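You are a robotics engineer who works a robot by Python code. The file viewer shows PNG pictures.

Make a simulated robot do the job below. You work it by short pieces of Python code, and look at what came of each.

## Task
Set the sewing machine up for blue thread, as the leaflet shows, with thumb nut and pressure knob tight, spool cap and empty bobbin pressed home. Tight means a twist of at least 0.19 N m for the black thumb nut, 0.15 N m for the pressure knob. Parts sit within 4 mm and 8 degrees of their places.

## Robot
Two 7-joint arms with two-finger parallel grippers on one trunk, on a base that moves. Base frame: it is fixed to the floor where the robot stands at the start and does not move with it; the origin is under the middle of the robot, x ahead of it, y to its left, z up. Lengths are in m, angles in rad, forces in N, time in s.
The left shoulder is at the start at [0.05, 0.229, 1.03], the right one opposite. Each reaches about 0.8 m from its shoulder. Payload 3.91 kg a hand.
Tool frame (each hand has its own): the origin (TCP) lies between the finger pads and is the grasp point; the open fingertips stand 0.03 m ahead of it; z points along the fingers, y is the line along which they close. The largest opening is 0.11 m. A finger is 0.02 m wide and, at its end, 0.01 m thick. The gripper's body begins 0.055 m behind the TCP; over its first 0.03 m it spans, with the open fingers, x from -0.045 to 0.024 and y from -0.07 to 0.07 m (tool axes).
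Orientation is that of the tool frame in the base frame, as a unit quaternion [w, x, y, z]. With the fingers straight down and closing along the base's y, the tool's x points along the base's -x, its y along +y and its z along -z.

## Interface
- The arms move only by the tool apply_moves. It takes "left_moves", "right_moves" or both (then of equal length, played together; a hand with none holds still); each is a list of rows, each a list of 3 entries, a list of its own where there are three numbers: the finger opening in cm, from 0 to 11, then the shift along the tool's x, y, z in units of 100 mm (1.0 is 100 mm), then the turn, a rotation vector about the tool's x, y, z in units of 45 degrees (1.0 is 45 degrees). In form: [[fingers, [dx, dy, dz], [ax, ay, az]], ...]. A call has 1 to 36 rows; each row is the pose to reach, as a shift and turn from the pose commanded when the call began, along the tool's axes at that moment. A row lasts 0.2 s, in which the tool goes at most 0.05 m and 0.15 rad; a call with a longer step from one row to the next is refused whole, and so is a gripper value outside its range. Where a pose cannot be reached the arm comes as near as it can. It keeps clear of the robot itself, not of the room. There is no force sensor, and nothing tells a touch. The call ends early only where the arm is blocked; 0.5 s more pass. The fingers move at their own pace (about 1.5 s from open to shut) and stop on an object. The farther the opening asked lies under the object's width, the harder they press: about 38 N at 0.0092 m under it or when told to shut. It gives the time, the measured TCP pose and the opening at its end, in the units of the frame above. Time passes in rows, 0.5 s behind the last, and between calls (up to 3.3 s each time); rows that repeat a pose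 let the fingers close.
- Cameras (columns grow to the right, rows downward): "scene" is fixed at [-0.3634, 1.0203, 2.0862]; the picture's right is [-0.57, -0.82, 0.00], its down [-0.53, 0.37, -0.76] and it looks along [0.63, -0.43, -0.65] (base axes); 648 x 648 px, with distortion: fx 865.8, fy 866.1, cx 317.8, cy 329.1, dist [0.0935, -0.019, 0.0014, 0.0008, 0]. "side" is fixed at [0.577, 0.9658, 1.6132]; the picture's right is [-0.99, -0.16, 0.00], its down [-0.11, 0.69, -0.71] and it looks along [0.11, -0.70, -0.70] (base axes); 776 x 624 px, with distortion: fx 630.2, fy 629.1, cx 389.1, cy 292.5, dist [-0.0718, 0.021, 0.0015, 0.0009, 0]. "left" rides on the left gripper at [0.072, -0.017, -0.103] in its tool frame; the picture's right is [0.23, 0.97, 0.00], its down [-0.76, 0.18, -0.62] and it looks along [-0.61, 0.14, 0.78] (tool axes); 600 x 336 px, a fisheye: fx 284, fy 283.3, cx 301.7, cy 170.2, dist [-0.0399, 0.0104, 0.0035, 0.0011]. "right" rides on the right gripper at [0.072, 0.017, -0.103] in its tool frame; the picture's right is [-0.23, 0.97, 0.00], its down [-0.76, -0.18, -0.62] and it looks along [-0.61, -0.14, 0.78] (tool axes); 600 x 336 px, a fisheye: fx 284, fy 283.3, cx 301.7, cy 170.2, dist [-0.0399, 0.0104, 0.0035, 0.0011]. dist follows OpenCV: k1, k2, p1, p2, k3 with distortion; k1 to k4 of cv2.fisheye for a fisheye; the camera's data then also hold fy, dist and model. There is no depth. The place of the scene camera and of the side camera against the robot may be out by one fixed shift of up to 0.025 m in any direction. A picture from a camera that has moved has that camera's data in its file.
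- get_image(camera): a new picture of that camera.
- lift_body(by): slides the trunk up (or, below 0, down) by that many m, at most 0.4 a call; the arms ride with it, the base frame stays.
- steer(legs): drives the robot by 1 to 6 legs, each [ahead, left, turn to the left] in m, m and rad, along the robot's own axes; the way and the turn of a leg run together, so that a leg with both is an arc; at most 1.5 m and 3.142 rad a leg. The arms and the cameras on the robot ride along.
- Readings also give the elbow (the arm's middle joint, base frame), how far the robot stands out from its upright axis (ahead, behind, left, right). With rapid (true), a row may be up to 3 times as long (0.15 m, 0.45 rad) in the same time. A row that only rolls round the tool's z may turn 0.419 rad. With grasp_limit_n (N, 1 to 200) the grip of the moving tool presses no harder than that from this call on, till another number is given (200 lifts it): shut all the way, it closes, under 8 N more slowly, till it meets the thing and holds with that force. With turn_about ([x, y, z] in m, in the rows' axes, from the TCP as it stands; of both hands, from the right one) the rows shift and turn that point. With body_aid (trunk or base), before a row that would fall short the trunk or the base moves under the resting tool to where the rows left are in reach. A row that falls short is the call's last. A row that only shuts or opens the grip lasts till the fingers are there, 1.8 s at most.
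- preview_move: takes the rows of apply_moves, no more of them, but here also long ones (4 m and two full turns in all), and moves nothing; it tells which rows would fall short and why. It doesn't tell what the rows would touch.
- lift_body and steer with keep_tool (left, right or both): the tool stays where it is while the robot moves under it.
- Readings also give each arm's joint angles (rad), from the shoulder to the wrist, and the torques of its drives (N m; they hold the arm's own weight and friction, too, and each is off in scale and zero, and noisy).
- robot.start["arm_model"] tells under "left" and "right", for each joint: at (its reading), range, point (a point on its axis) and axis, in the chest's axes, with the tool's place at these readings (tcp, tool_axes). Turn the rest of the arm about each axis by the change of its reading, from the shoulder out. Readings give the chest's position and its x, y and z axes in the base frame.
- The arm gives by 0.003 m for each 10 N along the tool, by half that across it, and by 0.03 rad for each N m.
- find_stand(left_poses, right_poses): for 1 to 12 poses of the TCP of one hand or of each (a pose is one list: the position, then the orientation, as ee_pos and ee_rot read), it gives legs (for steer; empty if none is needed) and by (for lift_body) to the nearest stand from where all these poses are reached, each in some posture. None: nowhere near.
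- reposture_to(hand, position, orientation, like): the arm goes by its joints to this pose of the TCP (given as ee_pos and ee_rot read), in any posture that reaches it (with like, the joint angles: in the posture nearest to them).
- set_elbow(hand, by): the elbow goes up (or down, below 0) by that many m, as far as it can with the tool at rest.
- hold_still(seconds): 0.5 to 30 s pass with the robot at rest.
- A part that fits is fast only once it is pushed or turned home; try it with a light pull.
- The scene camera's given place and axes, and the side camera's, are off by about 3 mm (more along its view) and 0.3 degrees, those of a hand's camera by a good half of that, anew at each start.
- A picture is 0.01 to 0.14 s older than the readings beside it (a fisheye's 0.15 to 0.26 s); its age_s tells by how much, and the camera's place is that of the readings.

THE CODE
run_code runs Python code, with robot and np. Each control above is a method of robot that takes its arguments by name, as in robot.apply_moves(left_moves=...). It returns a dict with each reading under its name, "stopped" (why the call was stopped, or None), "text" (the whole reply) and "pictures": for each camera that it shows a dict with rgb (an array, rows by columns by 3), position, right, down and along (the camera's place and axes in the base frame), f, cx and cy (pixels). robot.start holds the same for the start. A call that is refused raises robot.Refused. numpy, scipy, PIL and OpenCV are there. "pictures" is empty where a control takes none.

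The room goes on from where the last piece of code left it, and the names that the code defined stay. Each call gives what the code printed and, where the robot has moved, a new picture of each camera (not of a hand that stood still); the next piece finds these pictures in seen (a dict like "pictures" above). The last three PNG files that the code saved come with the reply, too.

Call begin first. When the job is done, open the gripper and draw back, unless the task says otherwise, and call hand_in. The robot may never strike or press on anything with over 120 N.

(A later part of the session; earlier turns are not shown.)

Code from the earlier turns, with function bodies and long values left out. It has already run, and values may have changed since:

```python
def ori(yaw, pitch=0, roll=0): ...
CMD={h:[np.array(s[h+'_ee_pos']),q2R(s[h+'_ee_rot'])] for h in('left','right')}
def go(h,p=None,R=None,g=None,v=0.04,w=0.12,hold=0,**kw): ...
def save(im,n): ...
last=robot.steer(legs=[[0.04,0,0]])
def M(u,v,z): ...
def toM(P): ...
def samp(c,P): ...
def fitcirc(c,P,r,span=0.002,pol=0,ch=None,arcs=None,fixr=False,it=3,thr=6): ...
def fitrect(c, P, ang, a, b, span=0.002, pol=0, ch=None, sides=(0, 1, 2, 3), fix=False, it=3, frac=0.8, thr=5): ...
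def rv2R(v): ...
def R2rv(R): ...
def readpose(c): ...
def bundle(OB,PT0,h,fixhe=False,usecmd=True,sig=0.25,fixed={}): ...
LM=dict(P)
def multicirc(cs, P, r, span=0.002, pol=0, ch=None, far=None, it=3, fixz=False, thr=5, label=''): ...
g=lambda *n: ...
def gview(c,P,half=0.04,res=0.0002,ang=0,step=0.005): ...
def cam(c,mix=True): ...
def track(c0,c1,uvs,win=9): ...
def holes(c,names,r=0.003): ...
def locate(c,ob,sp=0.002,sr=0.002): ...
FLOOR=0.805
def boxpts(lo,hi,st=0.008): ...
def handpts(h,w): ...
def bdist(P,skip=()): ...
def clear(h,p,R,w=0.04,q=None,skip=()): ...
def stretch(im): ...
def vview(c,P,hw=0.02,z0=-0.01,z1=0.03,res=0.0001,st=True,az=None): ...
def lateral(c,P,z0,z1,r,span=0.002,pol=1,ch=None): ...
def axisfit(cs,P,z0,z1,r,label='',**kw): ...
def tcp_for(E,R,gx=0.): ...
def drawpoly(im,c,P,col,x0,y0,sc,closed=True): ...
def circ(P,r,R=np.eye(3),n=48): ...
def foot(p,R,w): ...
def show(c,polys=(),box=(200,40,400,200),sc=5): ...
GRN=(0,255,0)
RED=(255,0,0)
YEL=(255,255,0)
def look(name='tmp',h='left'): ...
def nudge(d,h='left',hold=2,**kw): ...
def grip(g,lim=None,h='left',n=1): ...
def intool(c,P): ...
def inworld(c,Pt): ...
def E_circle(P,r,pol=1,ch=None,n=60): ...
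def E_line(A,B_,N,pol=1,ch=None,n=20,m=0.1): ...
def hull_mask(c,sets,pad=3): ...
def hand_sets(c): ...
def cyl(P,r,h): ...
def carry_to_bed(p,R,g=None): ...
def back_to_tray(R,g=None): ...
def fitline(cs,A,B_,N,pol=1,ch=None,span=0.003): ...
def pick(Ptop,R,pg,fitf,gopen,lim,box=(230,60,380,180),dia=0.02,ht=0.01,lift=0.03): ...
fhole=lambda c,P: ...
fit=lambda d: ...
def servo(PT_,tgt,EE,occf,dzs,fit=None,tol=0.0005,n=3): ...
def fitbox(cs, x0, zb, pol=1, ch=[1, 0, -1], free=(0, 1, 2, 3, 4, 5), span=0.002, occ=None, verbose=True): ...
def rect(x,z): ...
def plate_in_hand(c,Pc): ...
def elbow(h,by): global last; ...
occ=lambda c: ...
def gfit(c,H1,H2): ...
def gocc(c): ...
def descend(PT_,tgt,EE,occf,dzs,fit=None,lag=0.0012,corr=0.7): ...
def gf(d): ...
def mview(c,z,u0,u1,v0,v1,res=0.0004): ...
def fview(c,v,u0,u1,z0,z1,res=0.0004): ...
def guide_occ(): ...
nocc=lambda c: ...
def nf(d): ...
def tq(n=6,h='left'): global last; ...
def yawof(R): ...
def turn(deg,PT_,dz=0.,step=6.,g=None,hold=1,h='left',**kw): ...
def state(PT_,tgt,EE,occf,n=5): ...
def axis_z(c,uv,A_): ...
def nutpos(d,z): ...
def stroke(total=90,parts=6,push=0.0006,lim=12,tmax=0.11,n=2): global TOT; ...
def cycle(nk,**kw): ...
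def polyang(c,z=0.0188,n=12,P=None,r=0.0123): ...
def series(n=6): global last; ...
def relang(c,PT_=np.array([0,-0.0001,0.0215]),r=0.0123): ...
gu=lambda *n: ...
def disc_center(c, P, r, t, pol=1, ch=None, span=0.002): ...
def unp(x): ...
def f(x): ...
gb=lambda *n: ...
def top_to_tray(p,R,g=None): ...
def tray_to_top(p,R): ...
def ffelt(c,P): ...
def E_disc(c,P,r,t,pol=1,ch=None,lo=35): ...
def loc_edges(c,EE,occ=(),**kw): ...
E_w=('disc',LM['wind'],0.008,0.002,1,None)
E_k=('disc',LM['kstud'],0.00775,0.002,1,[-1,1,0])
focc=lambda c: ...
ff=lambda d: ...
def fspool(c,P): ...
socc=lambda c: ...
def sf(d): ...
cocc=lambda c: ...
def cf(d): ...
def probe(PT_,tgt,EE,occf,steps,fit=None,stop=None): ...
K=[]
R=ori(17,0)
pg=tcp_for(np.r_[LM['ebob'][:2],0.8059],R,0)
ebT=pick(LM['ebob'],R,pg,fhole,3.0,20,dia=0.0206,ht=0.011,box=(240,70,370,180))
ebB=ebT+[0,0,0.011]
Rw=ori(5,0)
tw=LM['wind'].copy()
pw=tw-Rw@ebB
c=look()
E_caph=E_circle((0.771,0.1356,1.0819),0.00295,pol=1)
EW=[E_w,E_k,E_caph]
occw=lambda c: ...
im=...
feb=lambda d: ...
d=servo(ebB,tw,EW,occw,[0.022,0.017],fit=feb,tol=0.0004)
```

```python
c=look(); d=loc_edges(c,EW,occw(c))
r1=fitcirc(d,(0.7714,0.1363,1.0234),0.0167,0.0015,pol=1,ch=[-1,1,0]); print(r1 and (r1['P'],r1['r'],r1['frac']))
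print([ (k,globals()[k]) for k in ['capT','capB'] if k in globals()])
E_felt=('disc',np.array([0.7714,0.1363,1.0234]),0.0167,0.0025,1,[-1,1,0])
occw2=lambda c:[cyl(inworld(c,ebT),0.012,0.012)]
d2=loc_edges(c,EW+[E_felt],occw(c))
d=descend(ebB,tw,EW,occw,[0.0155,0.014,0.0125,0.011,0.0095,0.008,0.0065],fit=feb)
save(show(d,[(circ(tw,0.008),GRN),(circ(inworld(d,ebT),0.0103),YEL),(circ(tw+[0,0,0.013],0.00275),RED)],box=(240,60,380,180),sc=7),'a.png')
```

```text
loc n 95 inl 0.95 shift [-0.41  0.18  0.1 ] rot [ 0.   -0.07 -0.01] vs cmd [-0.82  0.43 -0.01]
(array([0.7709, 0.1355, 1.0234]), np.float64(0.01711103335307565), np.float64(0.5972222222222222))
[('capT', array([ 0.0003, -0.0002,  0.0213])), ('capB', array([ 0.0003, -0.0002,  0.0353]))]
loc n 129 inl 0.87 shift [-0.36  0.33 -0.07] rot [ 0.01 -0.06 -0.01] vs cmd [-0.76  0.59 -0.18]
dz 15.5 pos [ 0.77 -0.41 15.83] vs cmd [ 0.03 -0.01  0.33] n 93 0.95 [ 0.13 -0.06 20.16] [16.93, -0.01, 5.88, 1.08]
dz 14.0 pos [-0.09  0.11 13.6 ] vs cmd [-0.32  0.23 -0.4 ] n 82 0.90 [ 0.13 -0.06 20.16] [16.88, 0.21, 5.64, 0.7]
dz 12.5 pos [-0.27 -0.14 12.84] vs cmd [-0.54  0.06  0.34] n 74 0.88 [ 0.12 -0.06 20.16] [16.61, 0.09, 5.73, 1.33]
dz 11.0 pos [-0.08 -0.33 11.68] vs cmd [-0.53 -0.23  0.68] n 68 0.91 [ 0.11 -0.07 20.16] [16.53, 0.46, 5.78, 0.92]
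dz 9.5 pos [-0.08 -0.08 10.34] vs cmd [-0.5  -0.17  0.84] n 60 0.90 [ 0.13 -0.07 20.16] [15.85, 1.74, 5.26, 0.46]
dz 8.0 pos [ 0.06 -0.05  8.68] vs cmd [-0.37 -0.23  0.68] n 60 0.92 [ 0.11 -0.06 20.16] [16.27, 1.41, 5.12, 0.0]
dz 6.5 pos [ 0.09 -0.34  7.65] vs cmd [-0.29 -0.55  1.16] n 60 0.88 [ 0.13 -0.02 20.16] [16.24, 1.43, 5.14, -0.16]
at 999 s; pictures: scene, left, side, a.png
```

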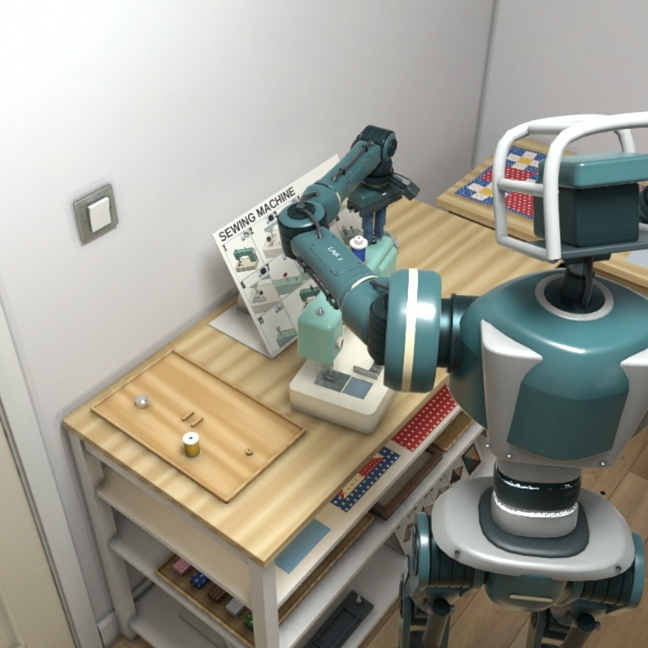

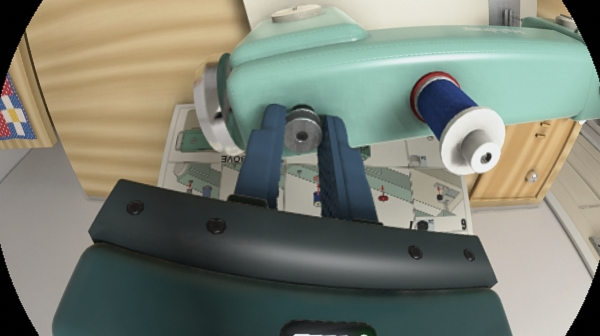

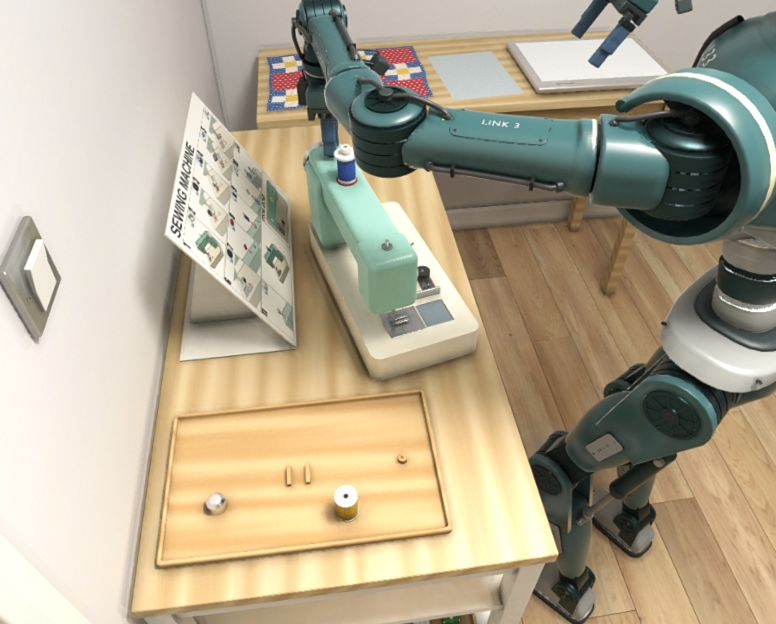

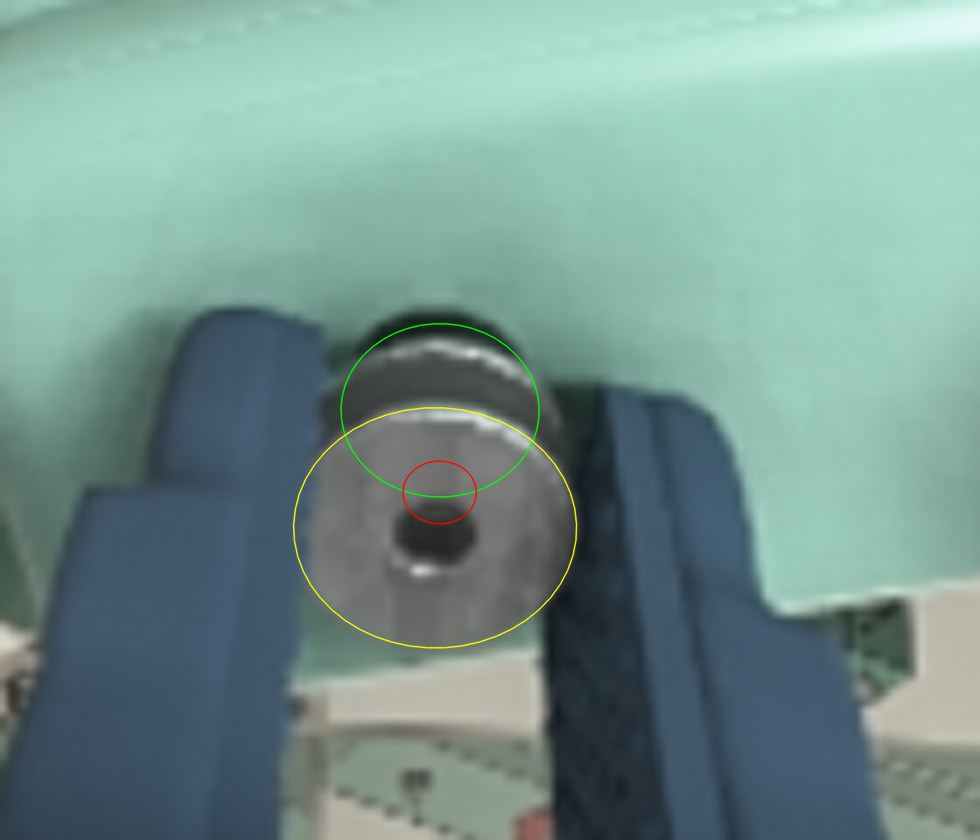

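```python
d17=loc_edges(c,EW,occw(c))
rf=fitcirc(d17,(0.7709,0.1355,1.0234),0.0171,0.0015,pol=1,ch=[-1,1,0])
rc=fitcirc(d17,(0.771,0.1356,1.0705),0.0165,0.003,pol=-1,ch=[1,0,0]); print(rc['P'],rc['r'],rc['frac'])
E_f2=E_circle(rf['P'],rf['r'],pol=1,ch=[-1,1,0]); E_c2=E_circle(rc['P'],rc['r'],pol=-1,ch=[1,0,0])
EW2=[E_w,E_k,E_caph,E_f2]
print(loc_edges(c,EW2,occw(c))['n'])
c2=look(); dd=loc_edges(c2,EW2,occw(c2)); print((inworld(dd,ebB)-tw)*1e3, (c2['tcp'][0]-c2['cmd'][0])*1e3)
A=show(d17,[(circ(rf['P'],rf['r']),GRN),(circ(rc['P'],rc['r']),RED)],box=(380,50,520,190),sc=5)
B=show(dd,[(circ(rf['P'],rf['r']),GRN),(circ(rc['P'],rc['r']),RED)],box=(380,50,520,190),sc=5)
save(np.hstack([A,B]),'a.png')
```

```text
loc n 95 inl 0.95 shift [-0.41  0.18  0.1 ] rot [ 0.   -0.07 -0.01] vs cmd [-0.82  0.43 -0.01]
[0.7711 0.136  1.0705] 0.018047997089141645 0.7638888888888888
loc n 135 inl 0.93 shift [-0.41  0.19  0.09] rot [-0.01 -0.06 -0.02] vs cmd [-0.82  0.44 -0.02]
135
loc n 101 inl 0.89 shift [-0.02  0.58  0.09] rot [ 0.   -0.02 -0.  ] vs cmd [-0.07  0.1   0.6 ]
[0.3277 0.3067 7.0974] [-0.8302 -0.5312  1.3315]
at 999 s; pictures: a.png
```

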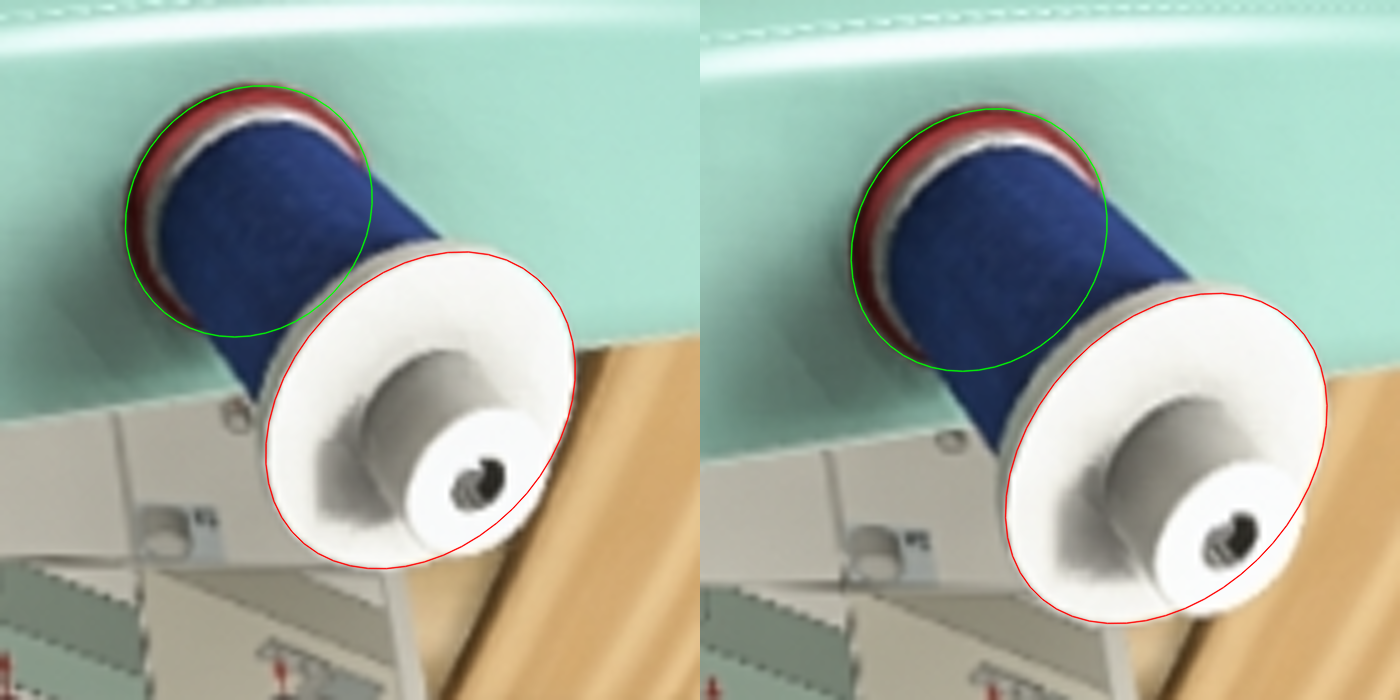

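```python
EW3=[E_caph,E_f2,E_c2]
d=probe(ebB,tw,EW3,occw,[-0.0015]*6,fit=feb,stop=lambda off:off[2]>0.0025)
save(show(d,[(circ(tw,0.008),GRN),(circ(inworld(d,ebT),0.0103),YEL),(circ(tw+[0,0,0.013],0.00275),RED)],box=(240,60,380,180),sc=7),'a.png')
```

```text
step -1.5 pos [0.34 0.29 5.76] vs cmd [-0.06  0.05  0.76] ~F 3 0.91 [ 0.16 -0.07 20.16] [16.6, 1.21, 5.04, -0.12] 0.0197
step -1.5 pos [0.06 0.49 3.84] vs cmd [-0.39  0.29  0.35] ~F 1 0.91 [ 0.4  -0.17 20.16] [16.1, 1.68, 5.08, 0.17] 0.0197
step -1.5 pos [0.2  0.4  2.29] vs cmd [-0.22  0.16  0.3 ] ~F 1 0.92 [-0.05  0.35 20.15] [16.3, 1.4, 5.04, -0.01] 0.0197
step -1.5 pos [0.16 0.33 1.54] vs cmd [-0.27  0.1   1.05] ~F 3 0.93 [ 0.07 -0.1  20.16] [15.27, 1.13, 4.73, 0.18] 0.0197
step -1.5 pos [0.06 0.26 1.58] vs cmd [-0.44  0.06  2.58] ~F 9 0.90 [ 0.05 -0.08 20.16] [13.68, 1.06, 4.01, 0.08] 0.0197
at 1002 s; pictures: scene, left, side, a.png
```

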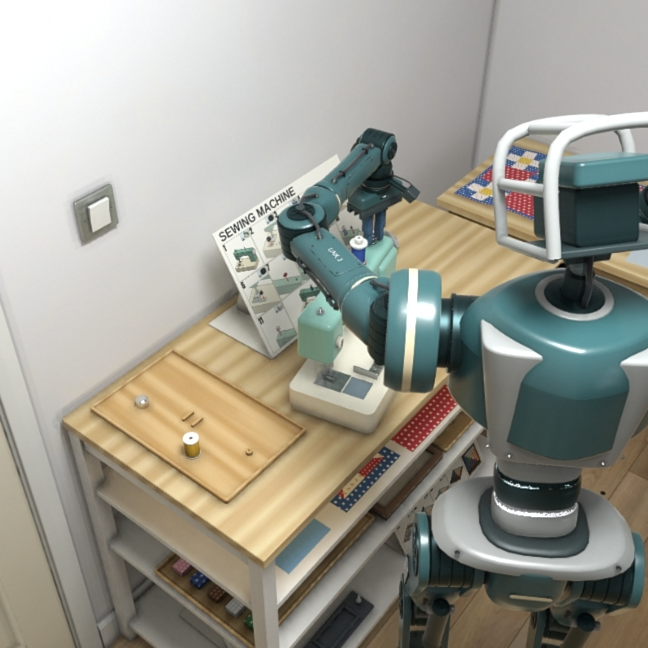

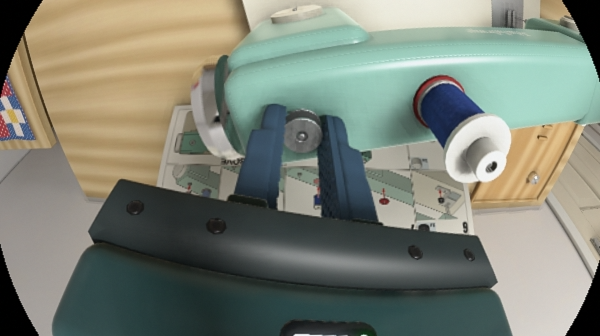

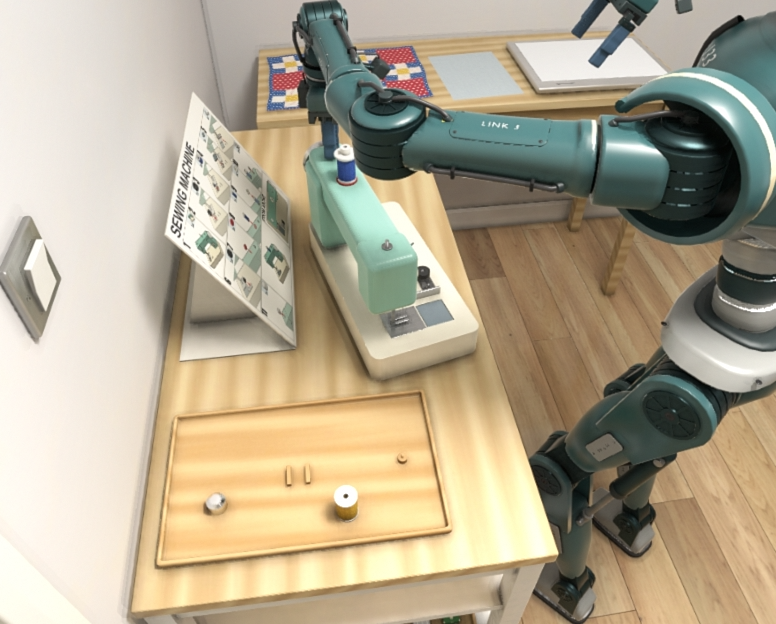

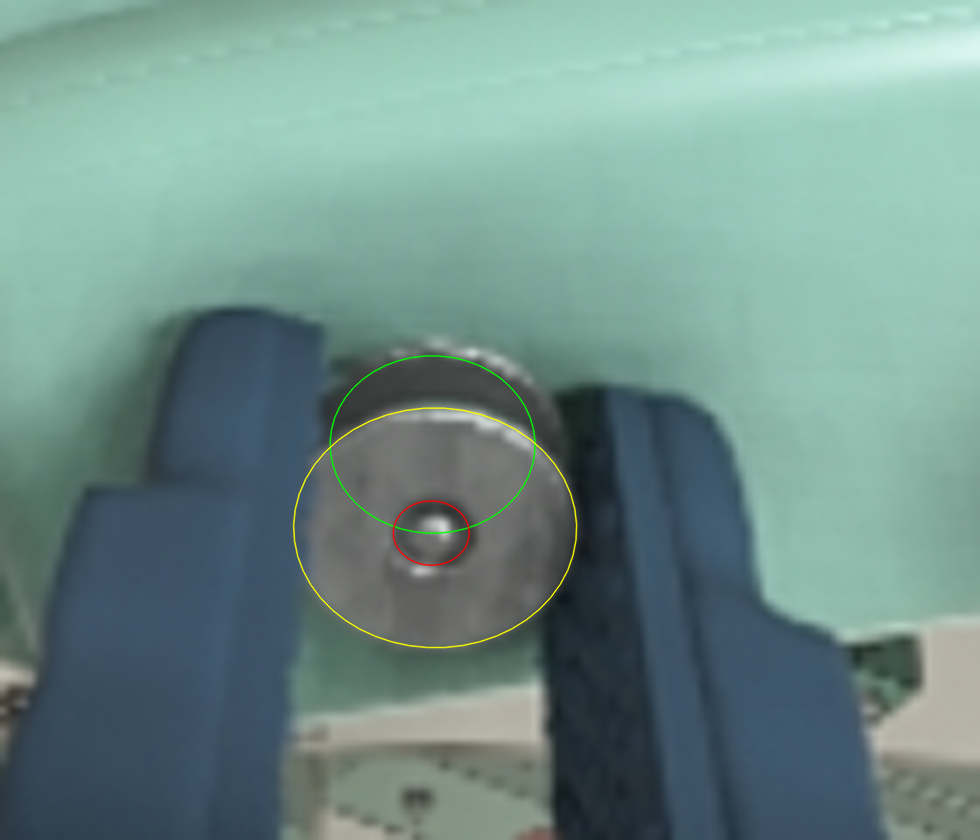

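```python
grip(0,200,n=3)
def febr(d):
    r=fitcirc(d,inworld(d,ebT),0.0103,0.0015,pol=1,ch=[-.5,1,0],arcs=[(-50,50)],fixr=False)
    return feb(d)
d=probe(ebB,tw,EW3,occw,[-0.001]*6,fit=feb,stop=lambda off:off[2]>0.0062)
save(show(d,[(circ(tw,0.008),GRN),(circ(inworld(d,ebT),0.0103),YEL),(circ(tw+[0,0,0.013],0.00275),RED)],box=(240,60,380,180),sc=7),'a.png')
```

```text
width 0.0193
step -1.0 pos [0.1  0.25 1.63] vs cmd [-0.41  0.13  3.63] ~F 12 0.91 [ 0.04 -0.09 20.16] [12.65, 0.85, 3.42, -0.02] 0.0193
step -1.0 pos [0.11 0.23 1.66] vs cmd [-0.43  0.14  4.66] ~F 16 0.92 [ 0.05 -0.1  20.16] [12.1, 1.23, 3.17, 0.42] 0.0193
step -1.0 pos [-0.24  0.1   1.59] vs cmd [-0.71 -0.05  5.6 ] ~F 19 0.91 [-0.02 -0.04 20.16] [13.64, 1.06, 4.06, 0.18] 0.0193
step -1.0 pos [-0.25  0.05  1.66] vs cmd [-0.7   0.    6.66] ~F 22 0.91 [ 3.4  -1.62 20.18] [10.99, 1.82, 2.41, -0.58] 0.0193
at 1008 s; pictures: scene, side, a.png
```

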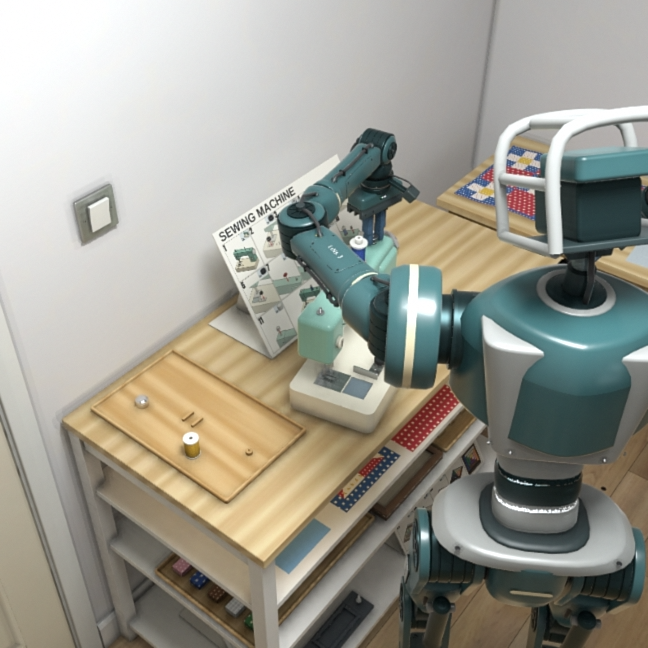

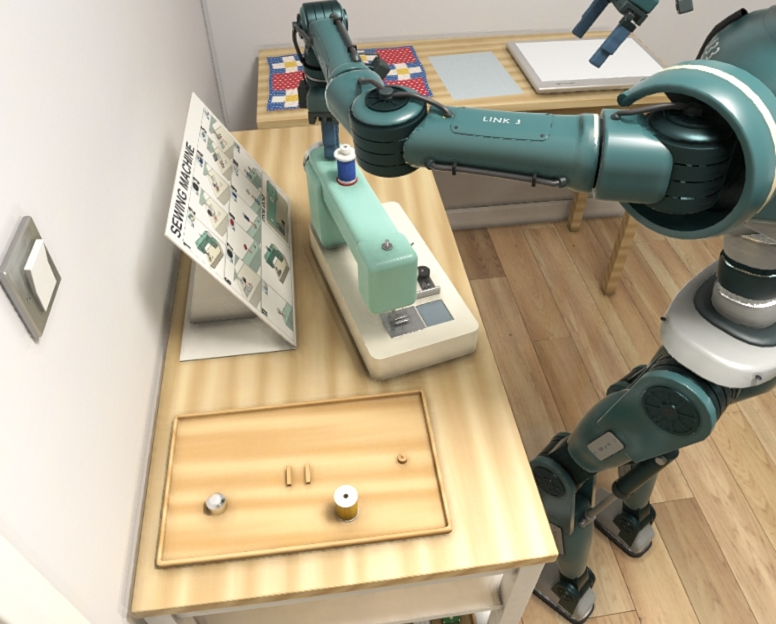

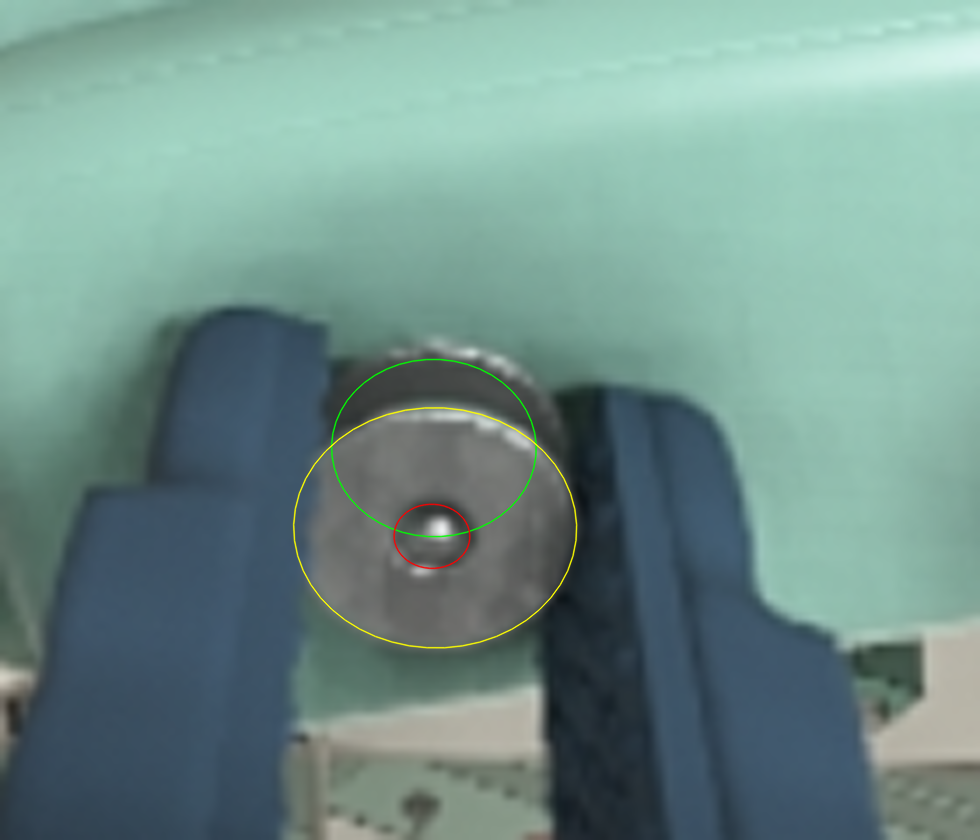

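```python
d=probe(ebB,tw,EW3,occw,[0.003,0.003,0.001,0.0007,0.0005],fit=None,stop=lambda off:off[2]<-0.0013)
save(show(d,[(circ(tw,0.008),GRN),(circ(inworld(d,ebT),0.0103),YEL),(circ(tw+[0,0,0.013],0.00275),RED)],box=(240,60,380,180),sc=7),'a.png')
```

```text
step 3.0 pos [-0.28  0.07  1.62] vs cmd [-0.69 -0.02  3.62] ~F 12 0.92  [13.76, 1.33, 4.04, 0.04] 0.0193
step 3.0 pos [-0.21  0.15  1.57] vs cmd [-0.62  0.02  0.57] ~F 2 0.91  [16.82, 1.84, 5.31, 0.63] 0.0193
step 1.0 pos [-0.21  0.13  1.59] vs cmd [-0.59 -0.03 -0.41] ~F -1 0.93  [17.47, 1.8, 5.57, 0.05] 0.0193
step 0.7 pos [-0.21  0.13  1.59] vs cmd [-0.59 -0.02 -1.11] ~F -4 0.93  [17.56, 1.4, 5.59, 0.22] 0.0193
step 0.5 pos [-0.27  0.12  1.56] vs cmd [-0.61 -0.03 -1.64] ~F -5 0.89  [18.33, 1.95, 5.93, 0.33] 0.0193
at 1012 s; pictures: scene, side, a.png
```

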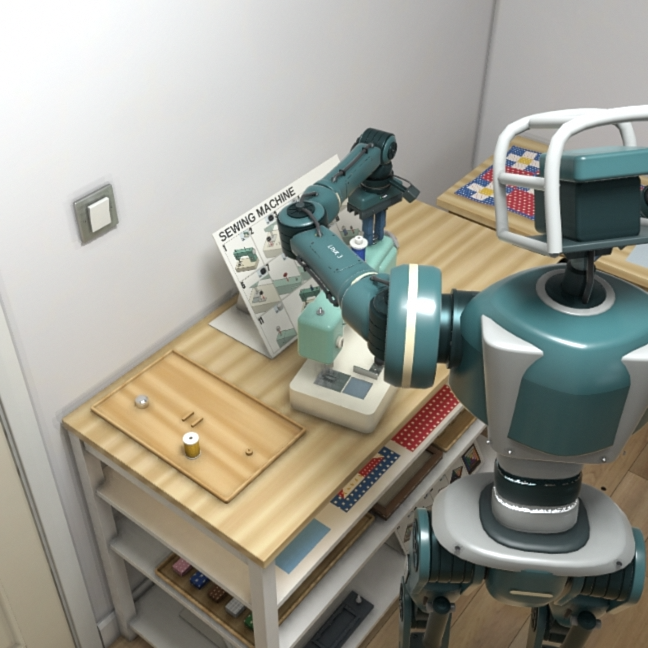

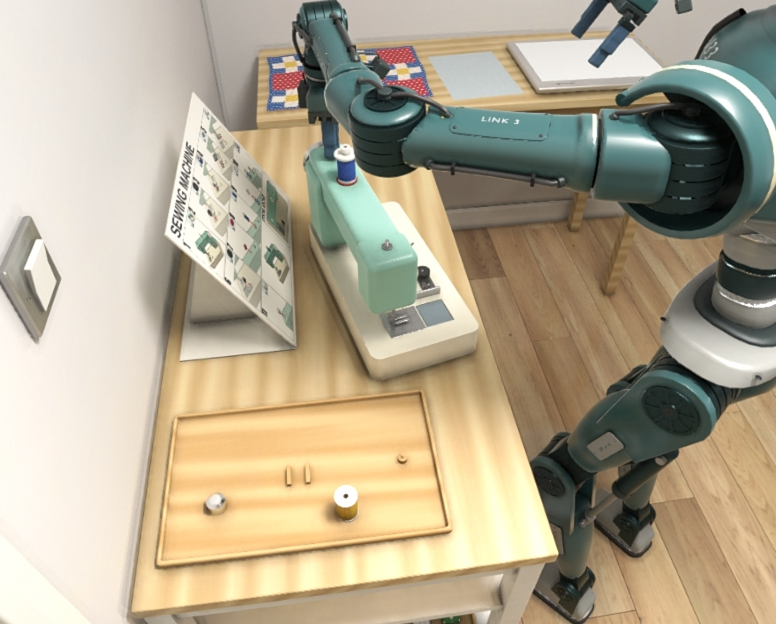

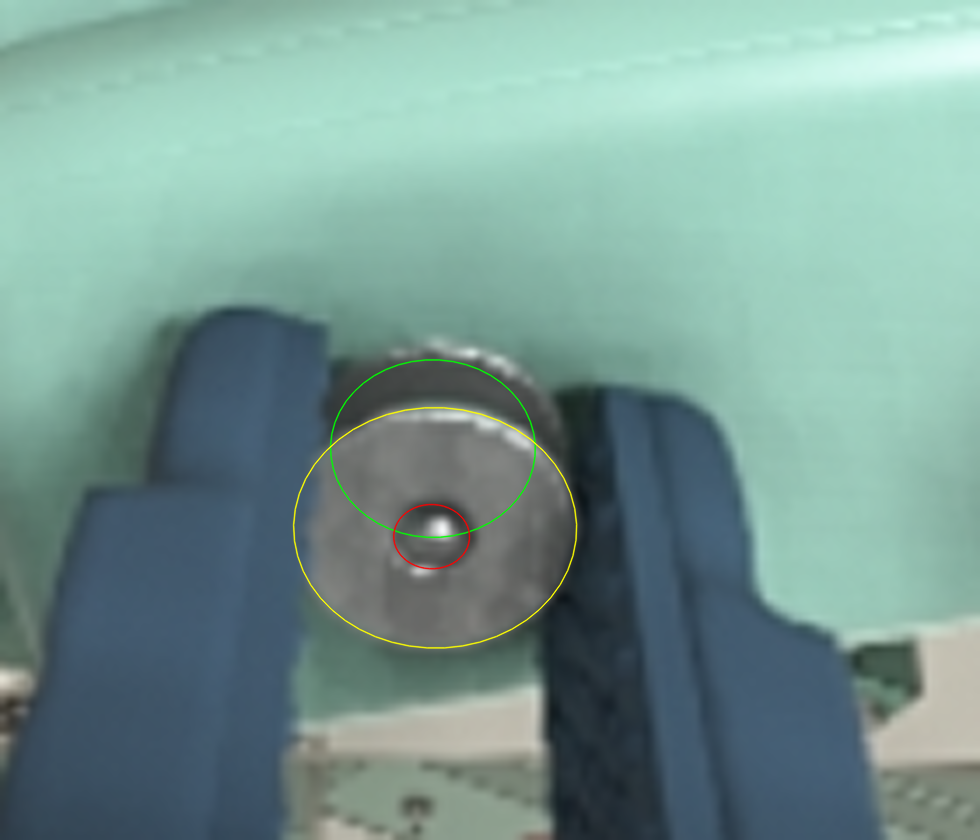

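```python
d=probe(ebB,tw,EW3,occw,[-0.003,-0.003,-0.002,-0.001],fit=None,stop=lambda off:off[2]>0.007)
off=d['pose'][0]-CMD['left'][0]
nudge([0,0,off[2]-0.001],v=0.003)
grip(3.2,n=2)
nudge([0,0,0.012],v=0.006); cA=look('ebA')
nudge([0,0,0.035],v=0.015); cB=look('ebB')
dA=loc_edges(cA,EW3+[E_k]); dB=loc_edges(cB,EW3+[E_k])
Pt=tw+[0,0,0.0126]
save(np.hstack([show(x,[(circ(Pt,0.0103),YEL)],box=(240,50,380,180),sc=5) for x in (dA,dB)]),'a.png')
```

```text
step -3.0 pos [-0.27  0.1   1.61] vs cmd [-0.68 -0.02  1.41] ~F 5 0.91  [15.41, 1.45, 4.68, -0.31] 0.0193
step -3.0 pos [-0.29  0.06  1.64] vs cmd [-0.72 -0.01  4.44] ~F 15 0.93  [12.82, 1.46, 3.47, -0.45] 0.0193
step -2.0 pos [-0.34  0.03  1.62] vs cmd [-0.78 -0.01  6.42] ~F 21 0.92  [11.03, 1.63, 2.44, -0.42] 0.0193
step -1.0 pos [-0.31  0.06  1.58] vs cmd [-0.78 -0.01  7.38] ~F 25 0.89  [10.19, 0.61, 2.27, 0.13] 0.0193
width 0.0325
loc n 163 inl 0.93 shift [ 0.07 -0.21 -0.66] rot [ 0.01 -0.01 -0.01] vs cmd [ 0.31 -0.26 -0.12]
loc n 197 inl 0.95 shift [0.24 0.01 0.25] rot [-0.14 -0.03  0.06] vs cmd [0.19 0.52 0.48]
at 1020 s; pictures: scene, left, side, a.png
```

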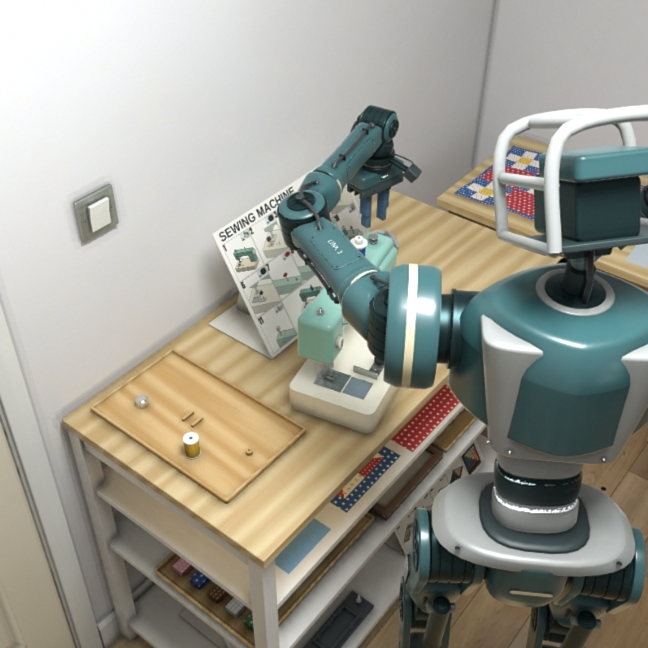

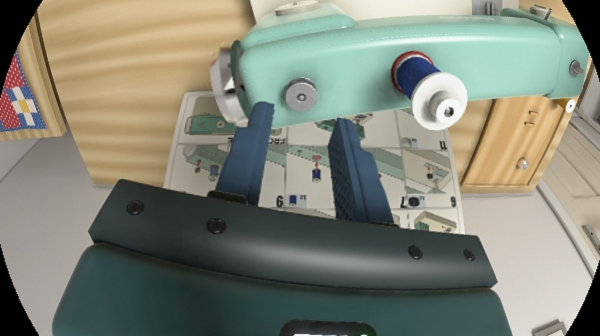

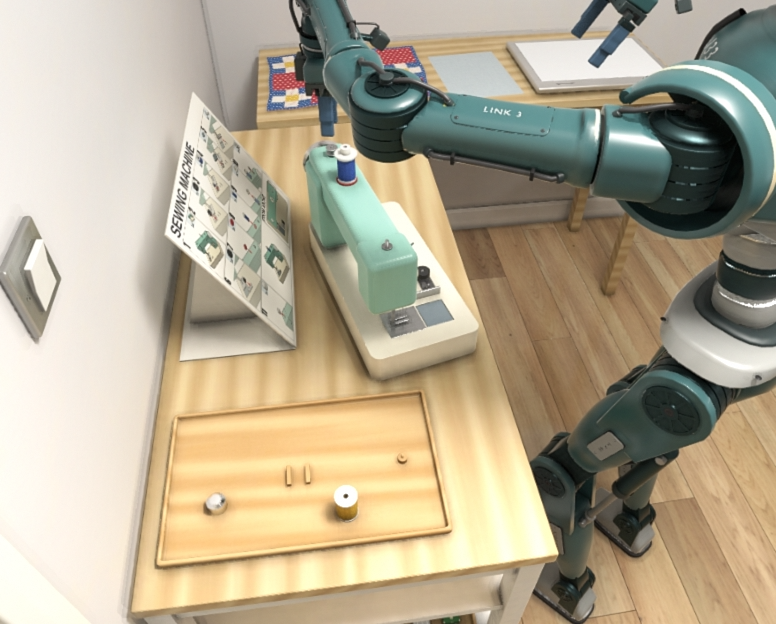

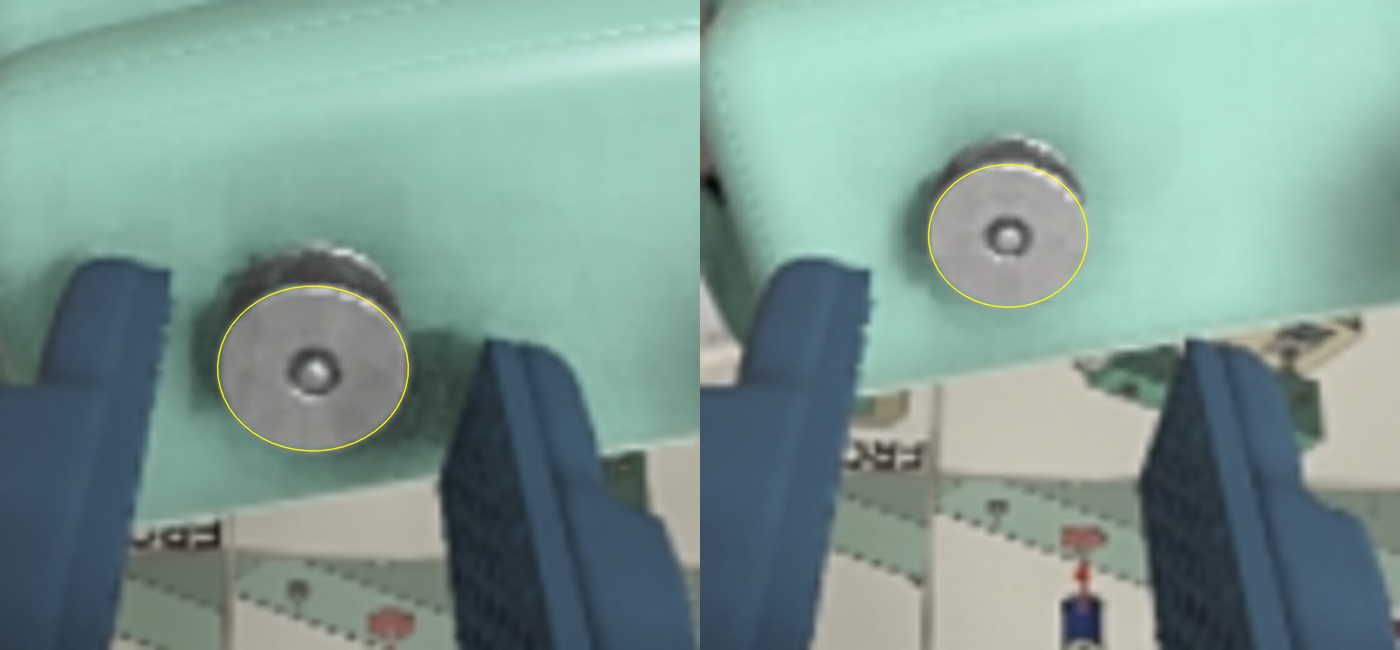

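```python
ks=LM['kstud'].copy()
for yw in (-60,-30,0,30,60,90,120):
    print(yw,clear('left',ks+[0,0,0.04],ori(yw,0),w=0.04))
go('left',np.r_[CMD['left'][0][:2],1.15],v=0.03,quiet=True)
go('left',np.r_[ks[:2],1.15],ori(30,0),g=5,v=0.03,quiet=True)
go('left',ks+[0,0,0.06],v=0.02,hold=2)
c=look('ks1'); d=loc_edges(c,[E_k,E_caph,E_f2,E_c2])
save(show(d,[(circ(ks,0.00775),GRN),(circ(ks+[0,0,0.010],0.003),RED)],box=(220,20,400,170),sc=6),'a.png')
```

```text
-60 ([(0.0355, 'fing', 'head'), (0.0935, 'body', 'head'), (0.0965, 'box', 'arm')], array([ 1.47,  1.5 , -1.45,  2.15,  1.58, -1.59,  0.3 ]), 0.0)
-30 ([(0.0355, 'fing', 'head'), (0.0935, 'body', 'arm'), (0.0965, 'box', 'arm')], array([ 1.47,  1.5 , -1.45,  2.15,  1.58, -1.59,  0.82]), 0.0)
0 ([(0.0355, 'fing', 'arm'), (0.0935, 'body', 'arm'), (0.0965, 'box', 'arm')], array([ 1.47,  1.5 , -1.45,  2.15,  1.58, -1.59,  1.35]), 0.0)
30 ([(0.0355, 'fing', 'arm'), (0.0935, 'body', 'arm'), (0.0965, 'box', 'head')], array([ 1.47,  1.5 , -1.45,  2.15,  1.58, -1.59,  1.87]), 0.0)
60 ([(0.0355, 'fing', 'arm'), (0.0935, 'body', 'arm'), (0.0965, 'box', 'head')], array([ 1.47,  1.5 , -1.45,  2.15,  1.58, -1.59,  2.39]), 0.0)
90 ([(0.0355, 'fing', 'head'), (0.0758, 'cam', 'spin'), (0.0935, 'body', 'arm')], array([ 1.47,  1.5 , -1.45,  2.15,  1.58, -1.59,  2.92]), 0.0)
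120 ([(0.0355, 'fing', 'head'), (0.0781, 'cam', 'spin'), (0.0935, 'body', 'head')], array([-0.34,  2.57, -0.24,  2.14,  2.37, -0.64,  3.  ]), 0.008)
left t=1024 pos [0.6795 0.29   1.0838] err mm [-1.4 -1.1 -0.7] rot err deg [-0.16 -0.28  0.02] w 0.0503 q [ 1.39  1.5  -1.3   2.14  1.61 -1.65  1.88]
loc n 180 inl 0.79 shift [ 0.25 -0.34 -0.21] rot [-0.07  0.04 -0.02] vs cmd [-0.41 -0.78 -0.6 ]
at 1024 s; pictures: scene, left, side, a.png
```

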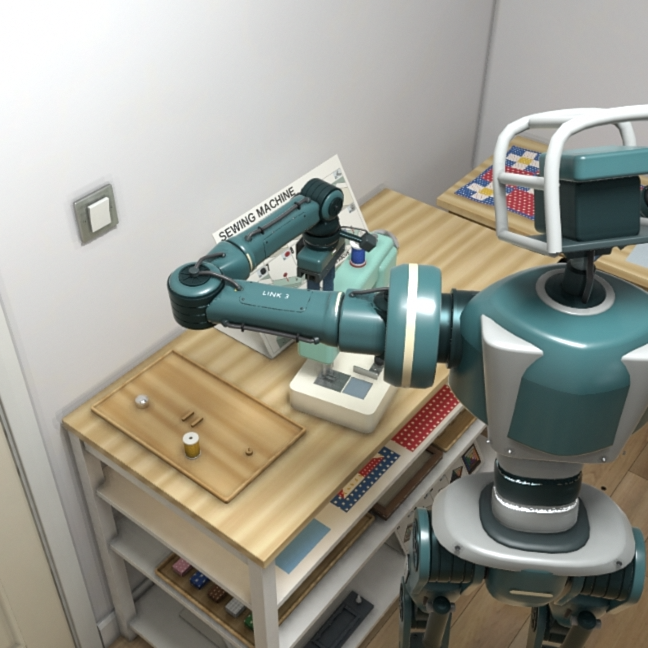

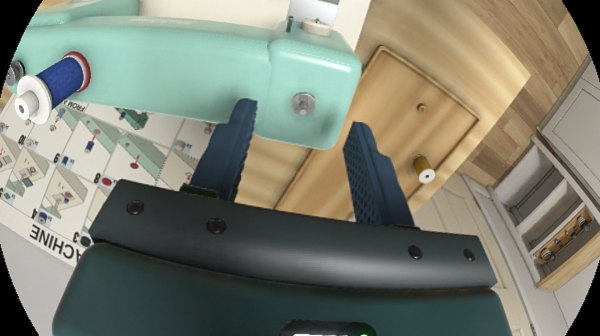

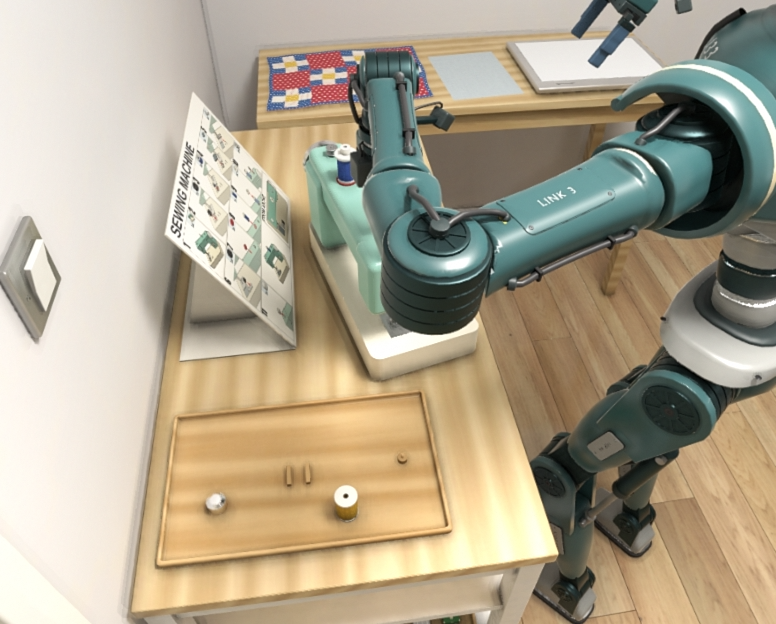

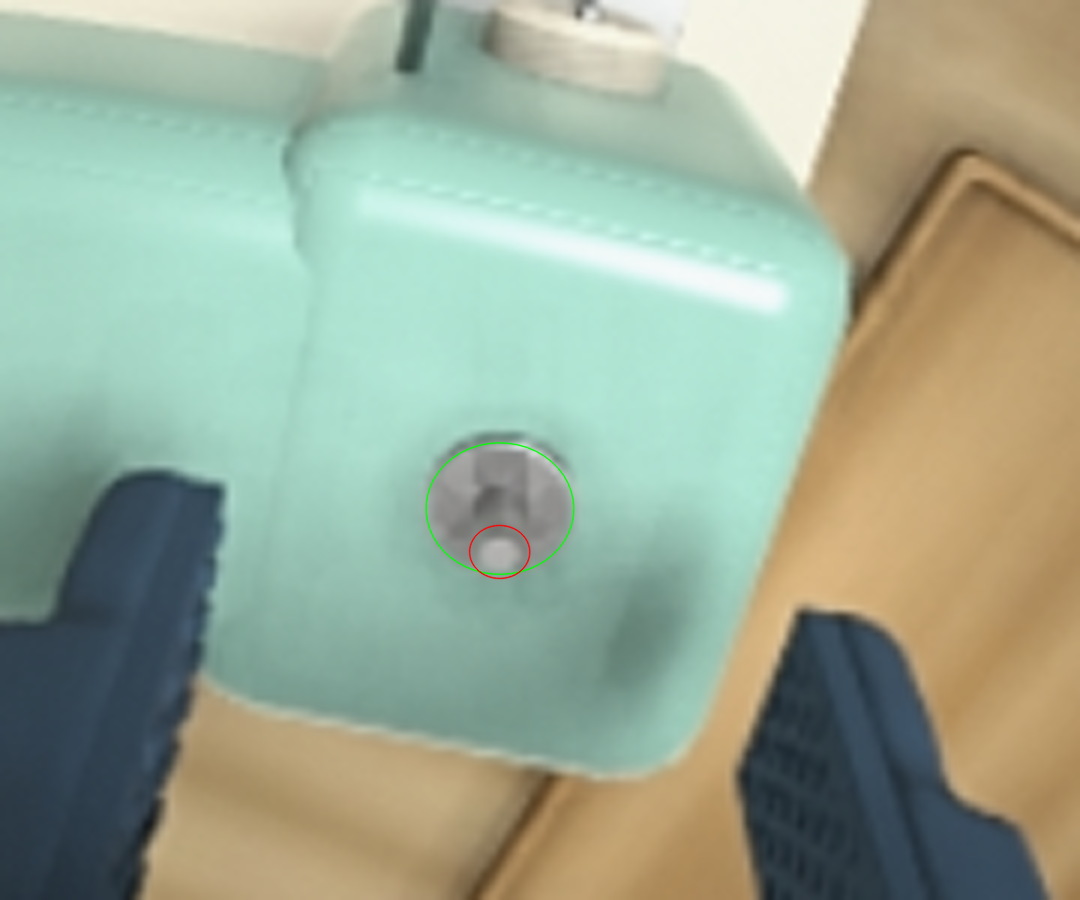

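```python
print(toM(ks))
go('left',ks+[0,0,0.048],v=0.01,hold=2,quiet=True); c1=look('ks2')
go('left',ks+[0,0,0.038],v=0.01,hold=2,quiet=True); c2=look('ks3')
d0=loc_edges(c,[E_k]); d1=loc_edges(c1,[E_k]); d2=loc_edges(c2,[E_k])
save(np.hstack([gview(x,np.r_[ks[:2],1.017],half=0.05,res=0.00015,ang=30) for x in (d1,d2)]),'a.png')
save(np.hstack([vview(x,ks,hw=0.015,z0=-0.012,z1=0.022,res=0.00006) for x in (d1,d2)]),'b.png')
```

```text
[-0.0048 -0.0042  1.0245]
loc n 42 inl 1.00 shift [ 0.08 -0.54  0.2 ] rot [-0. -0. -0.] vs cmd [-0.58 -0.99 -0.18]
loc n 42 inl 1.00 shift [-0.24  0.    0.18] rot [ 0. -0.  0.] vs cmd [-0.53 -0.19  0.57]
loc n 42 inl 0.98 shift [-0.15  0.05 -0.04] rot [ 0.01 -0.    0.  ] vs cmd [-0.57 -0.42 -0.66]
at 1026 s; pictures: scene, left, side, a.png, b.png
```

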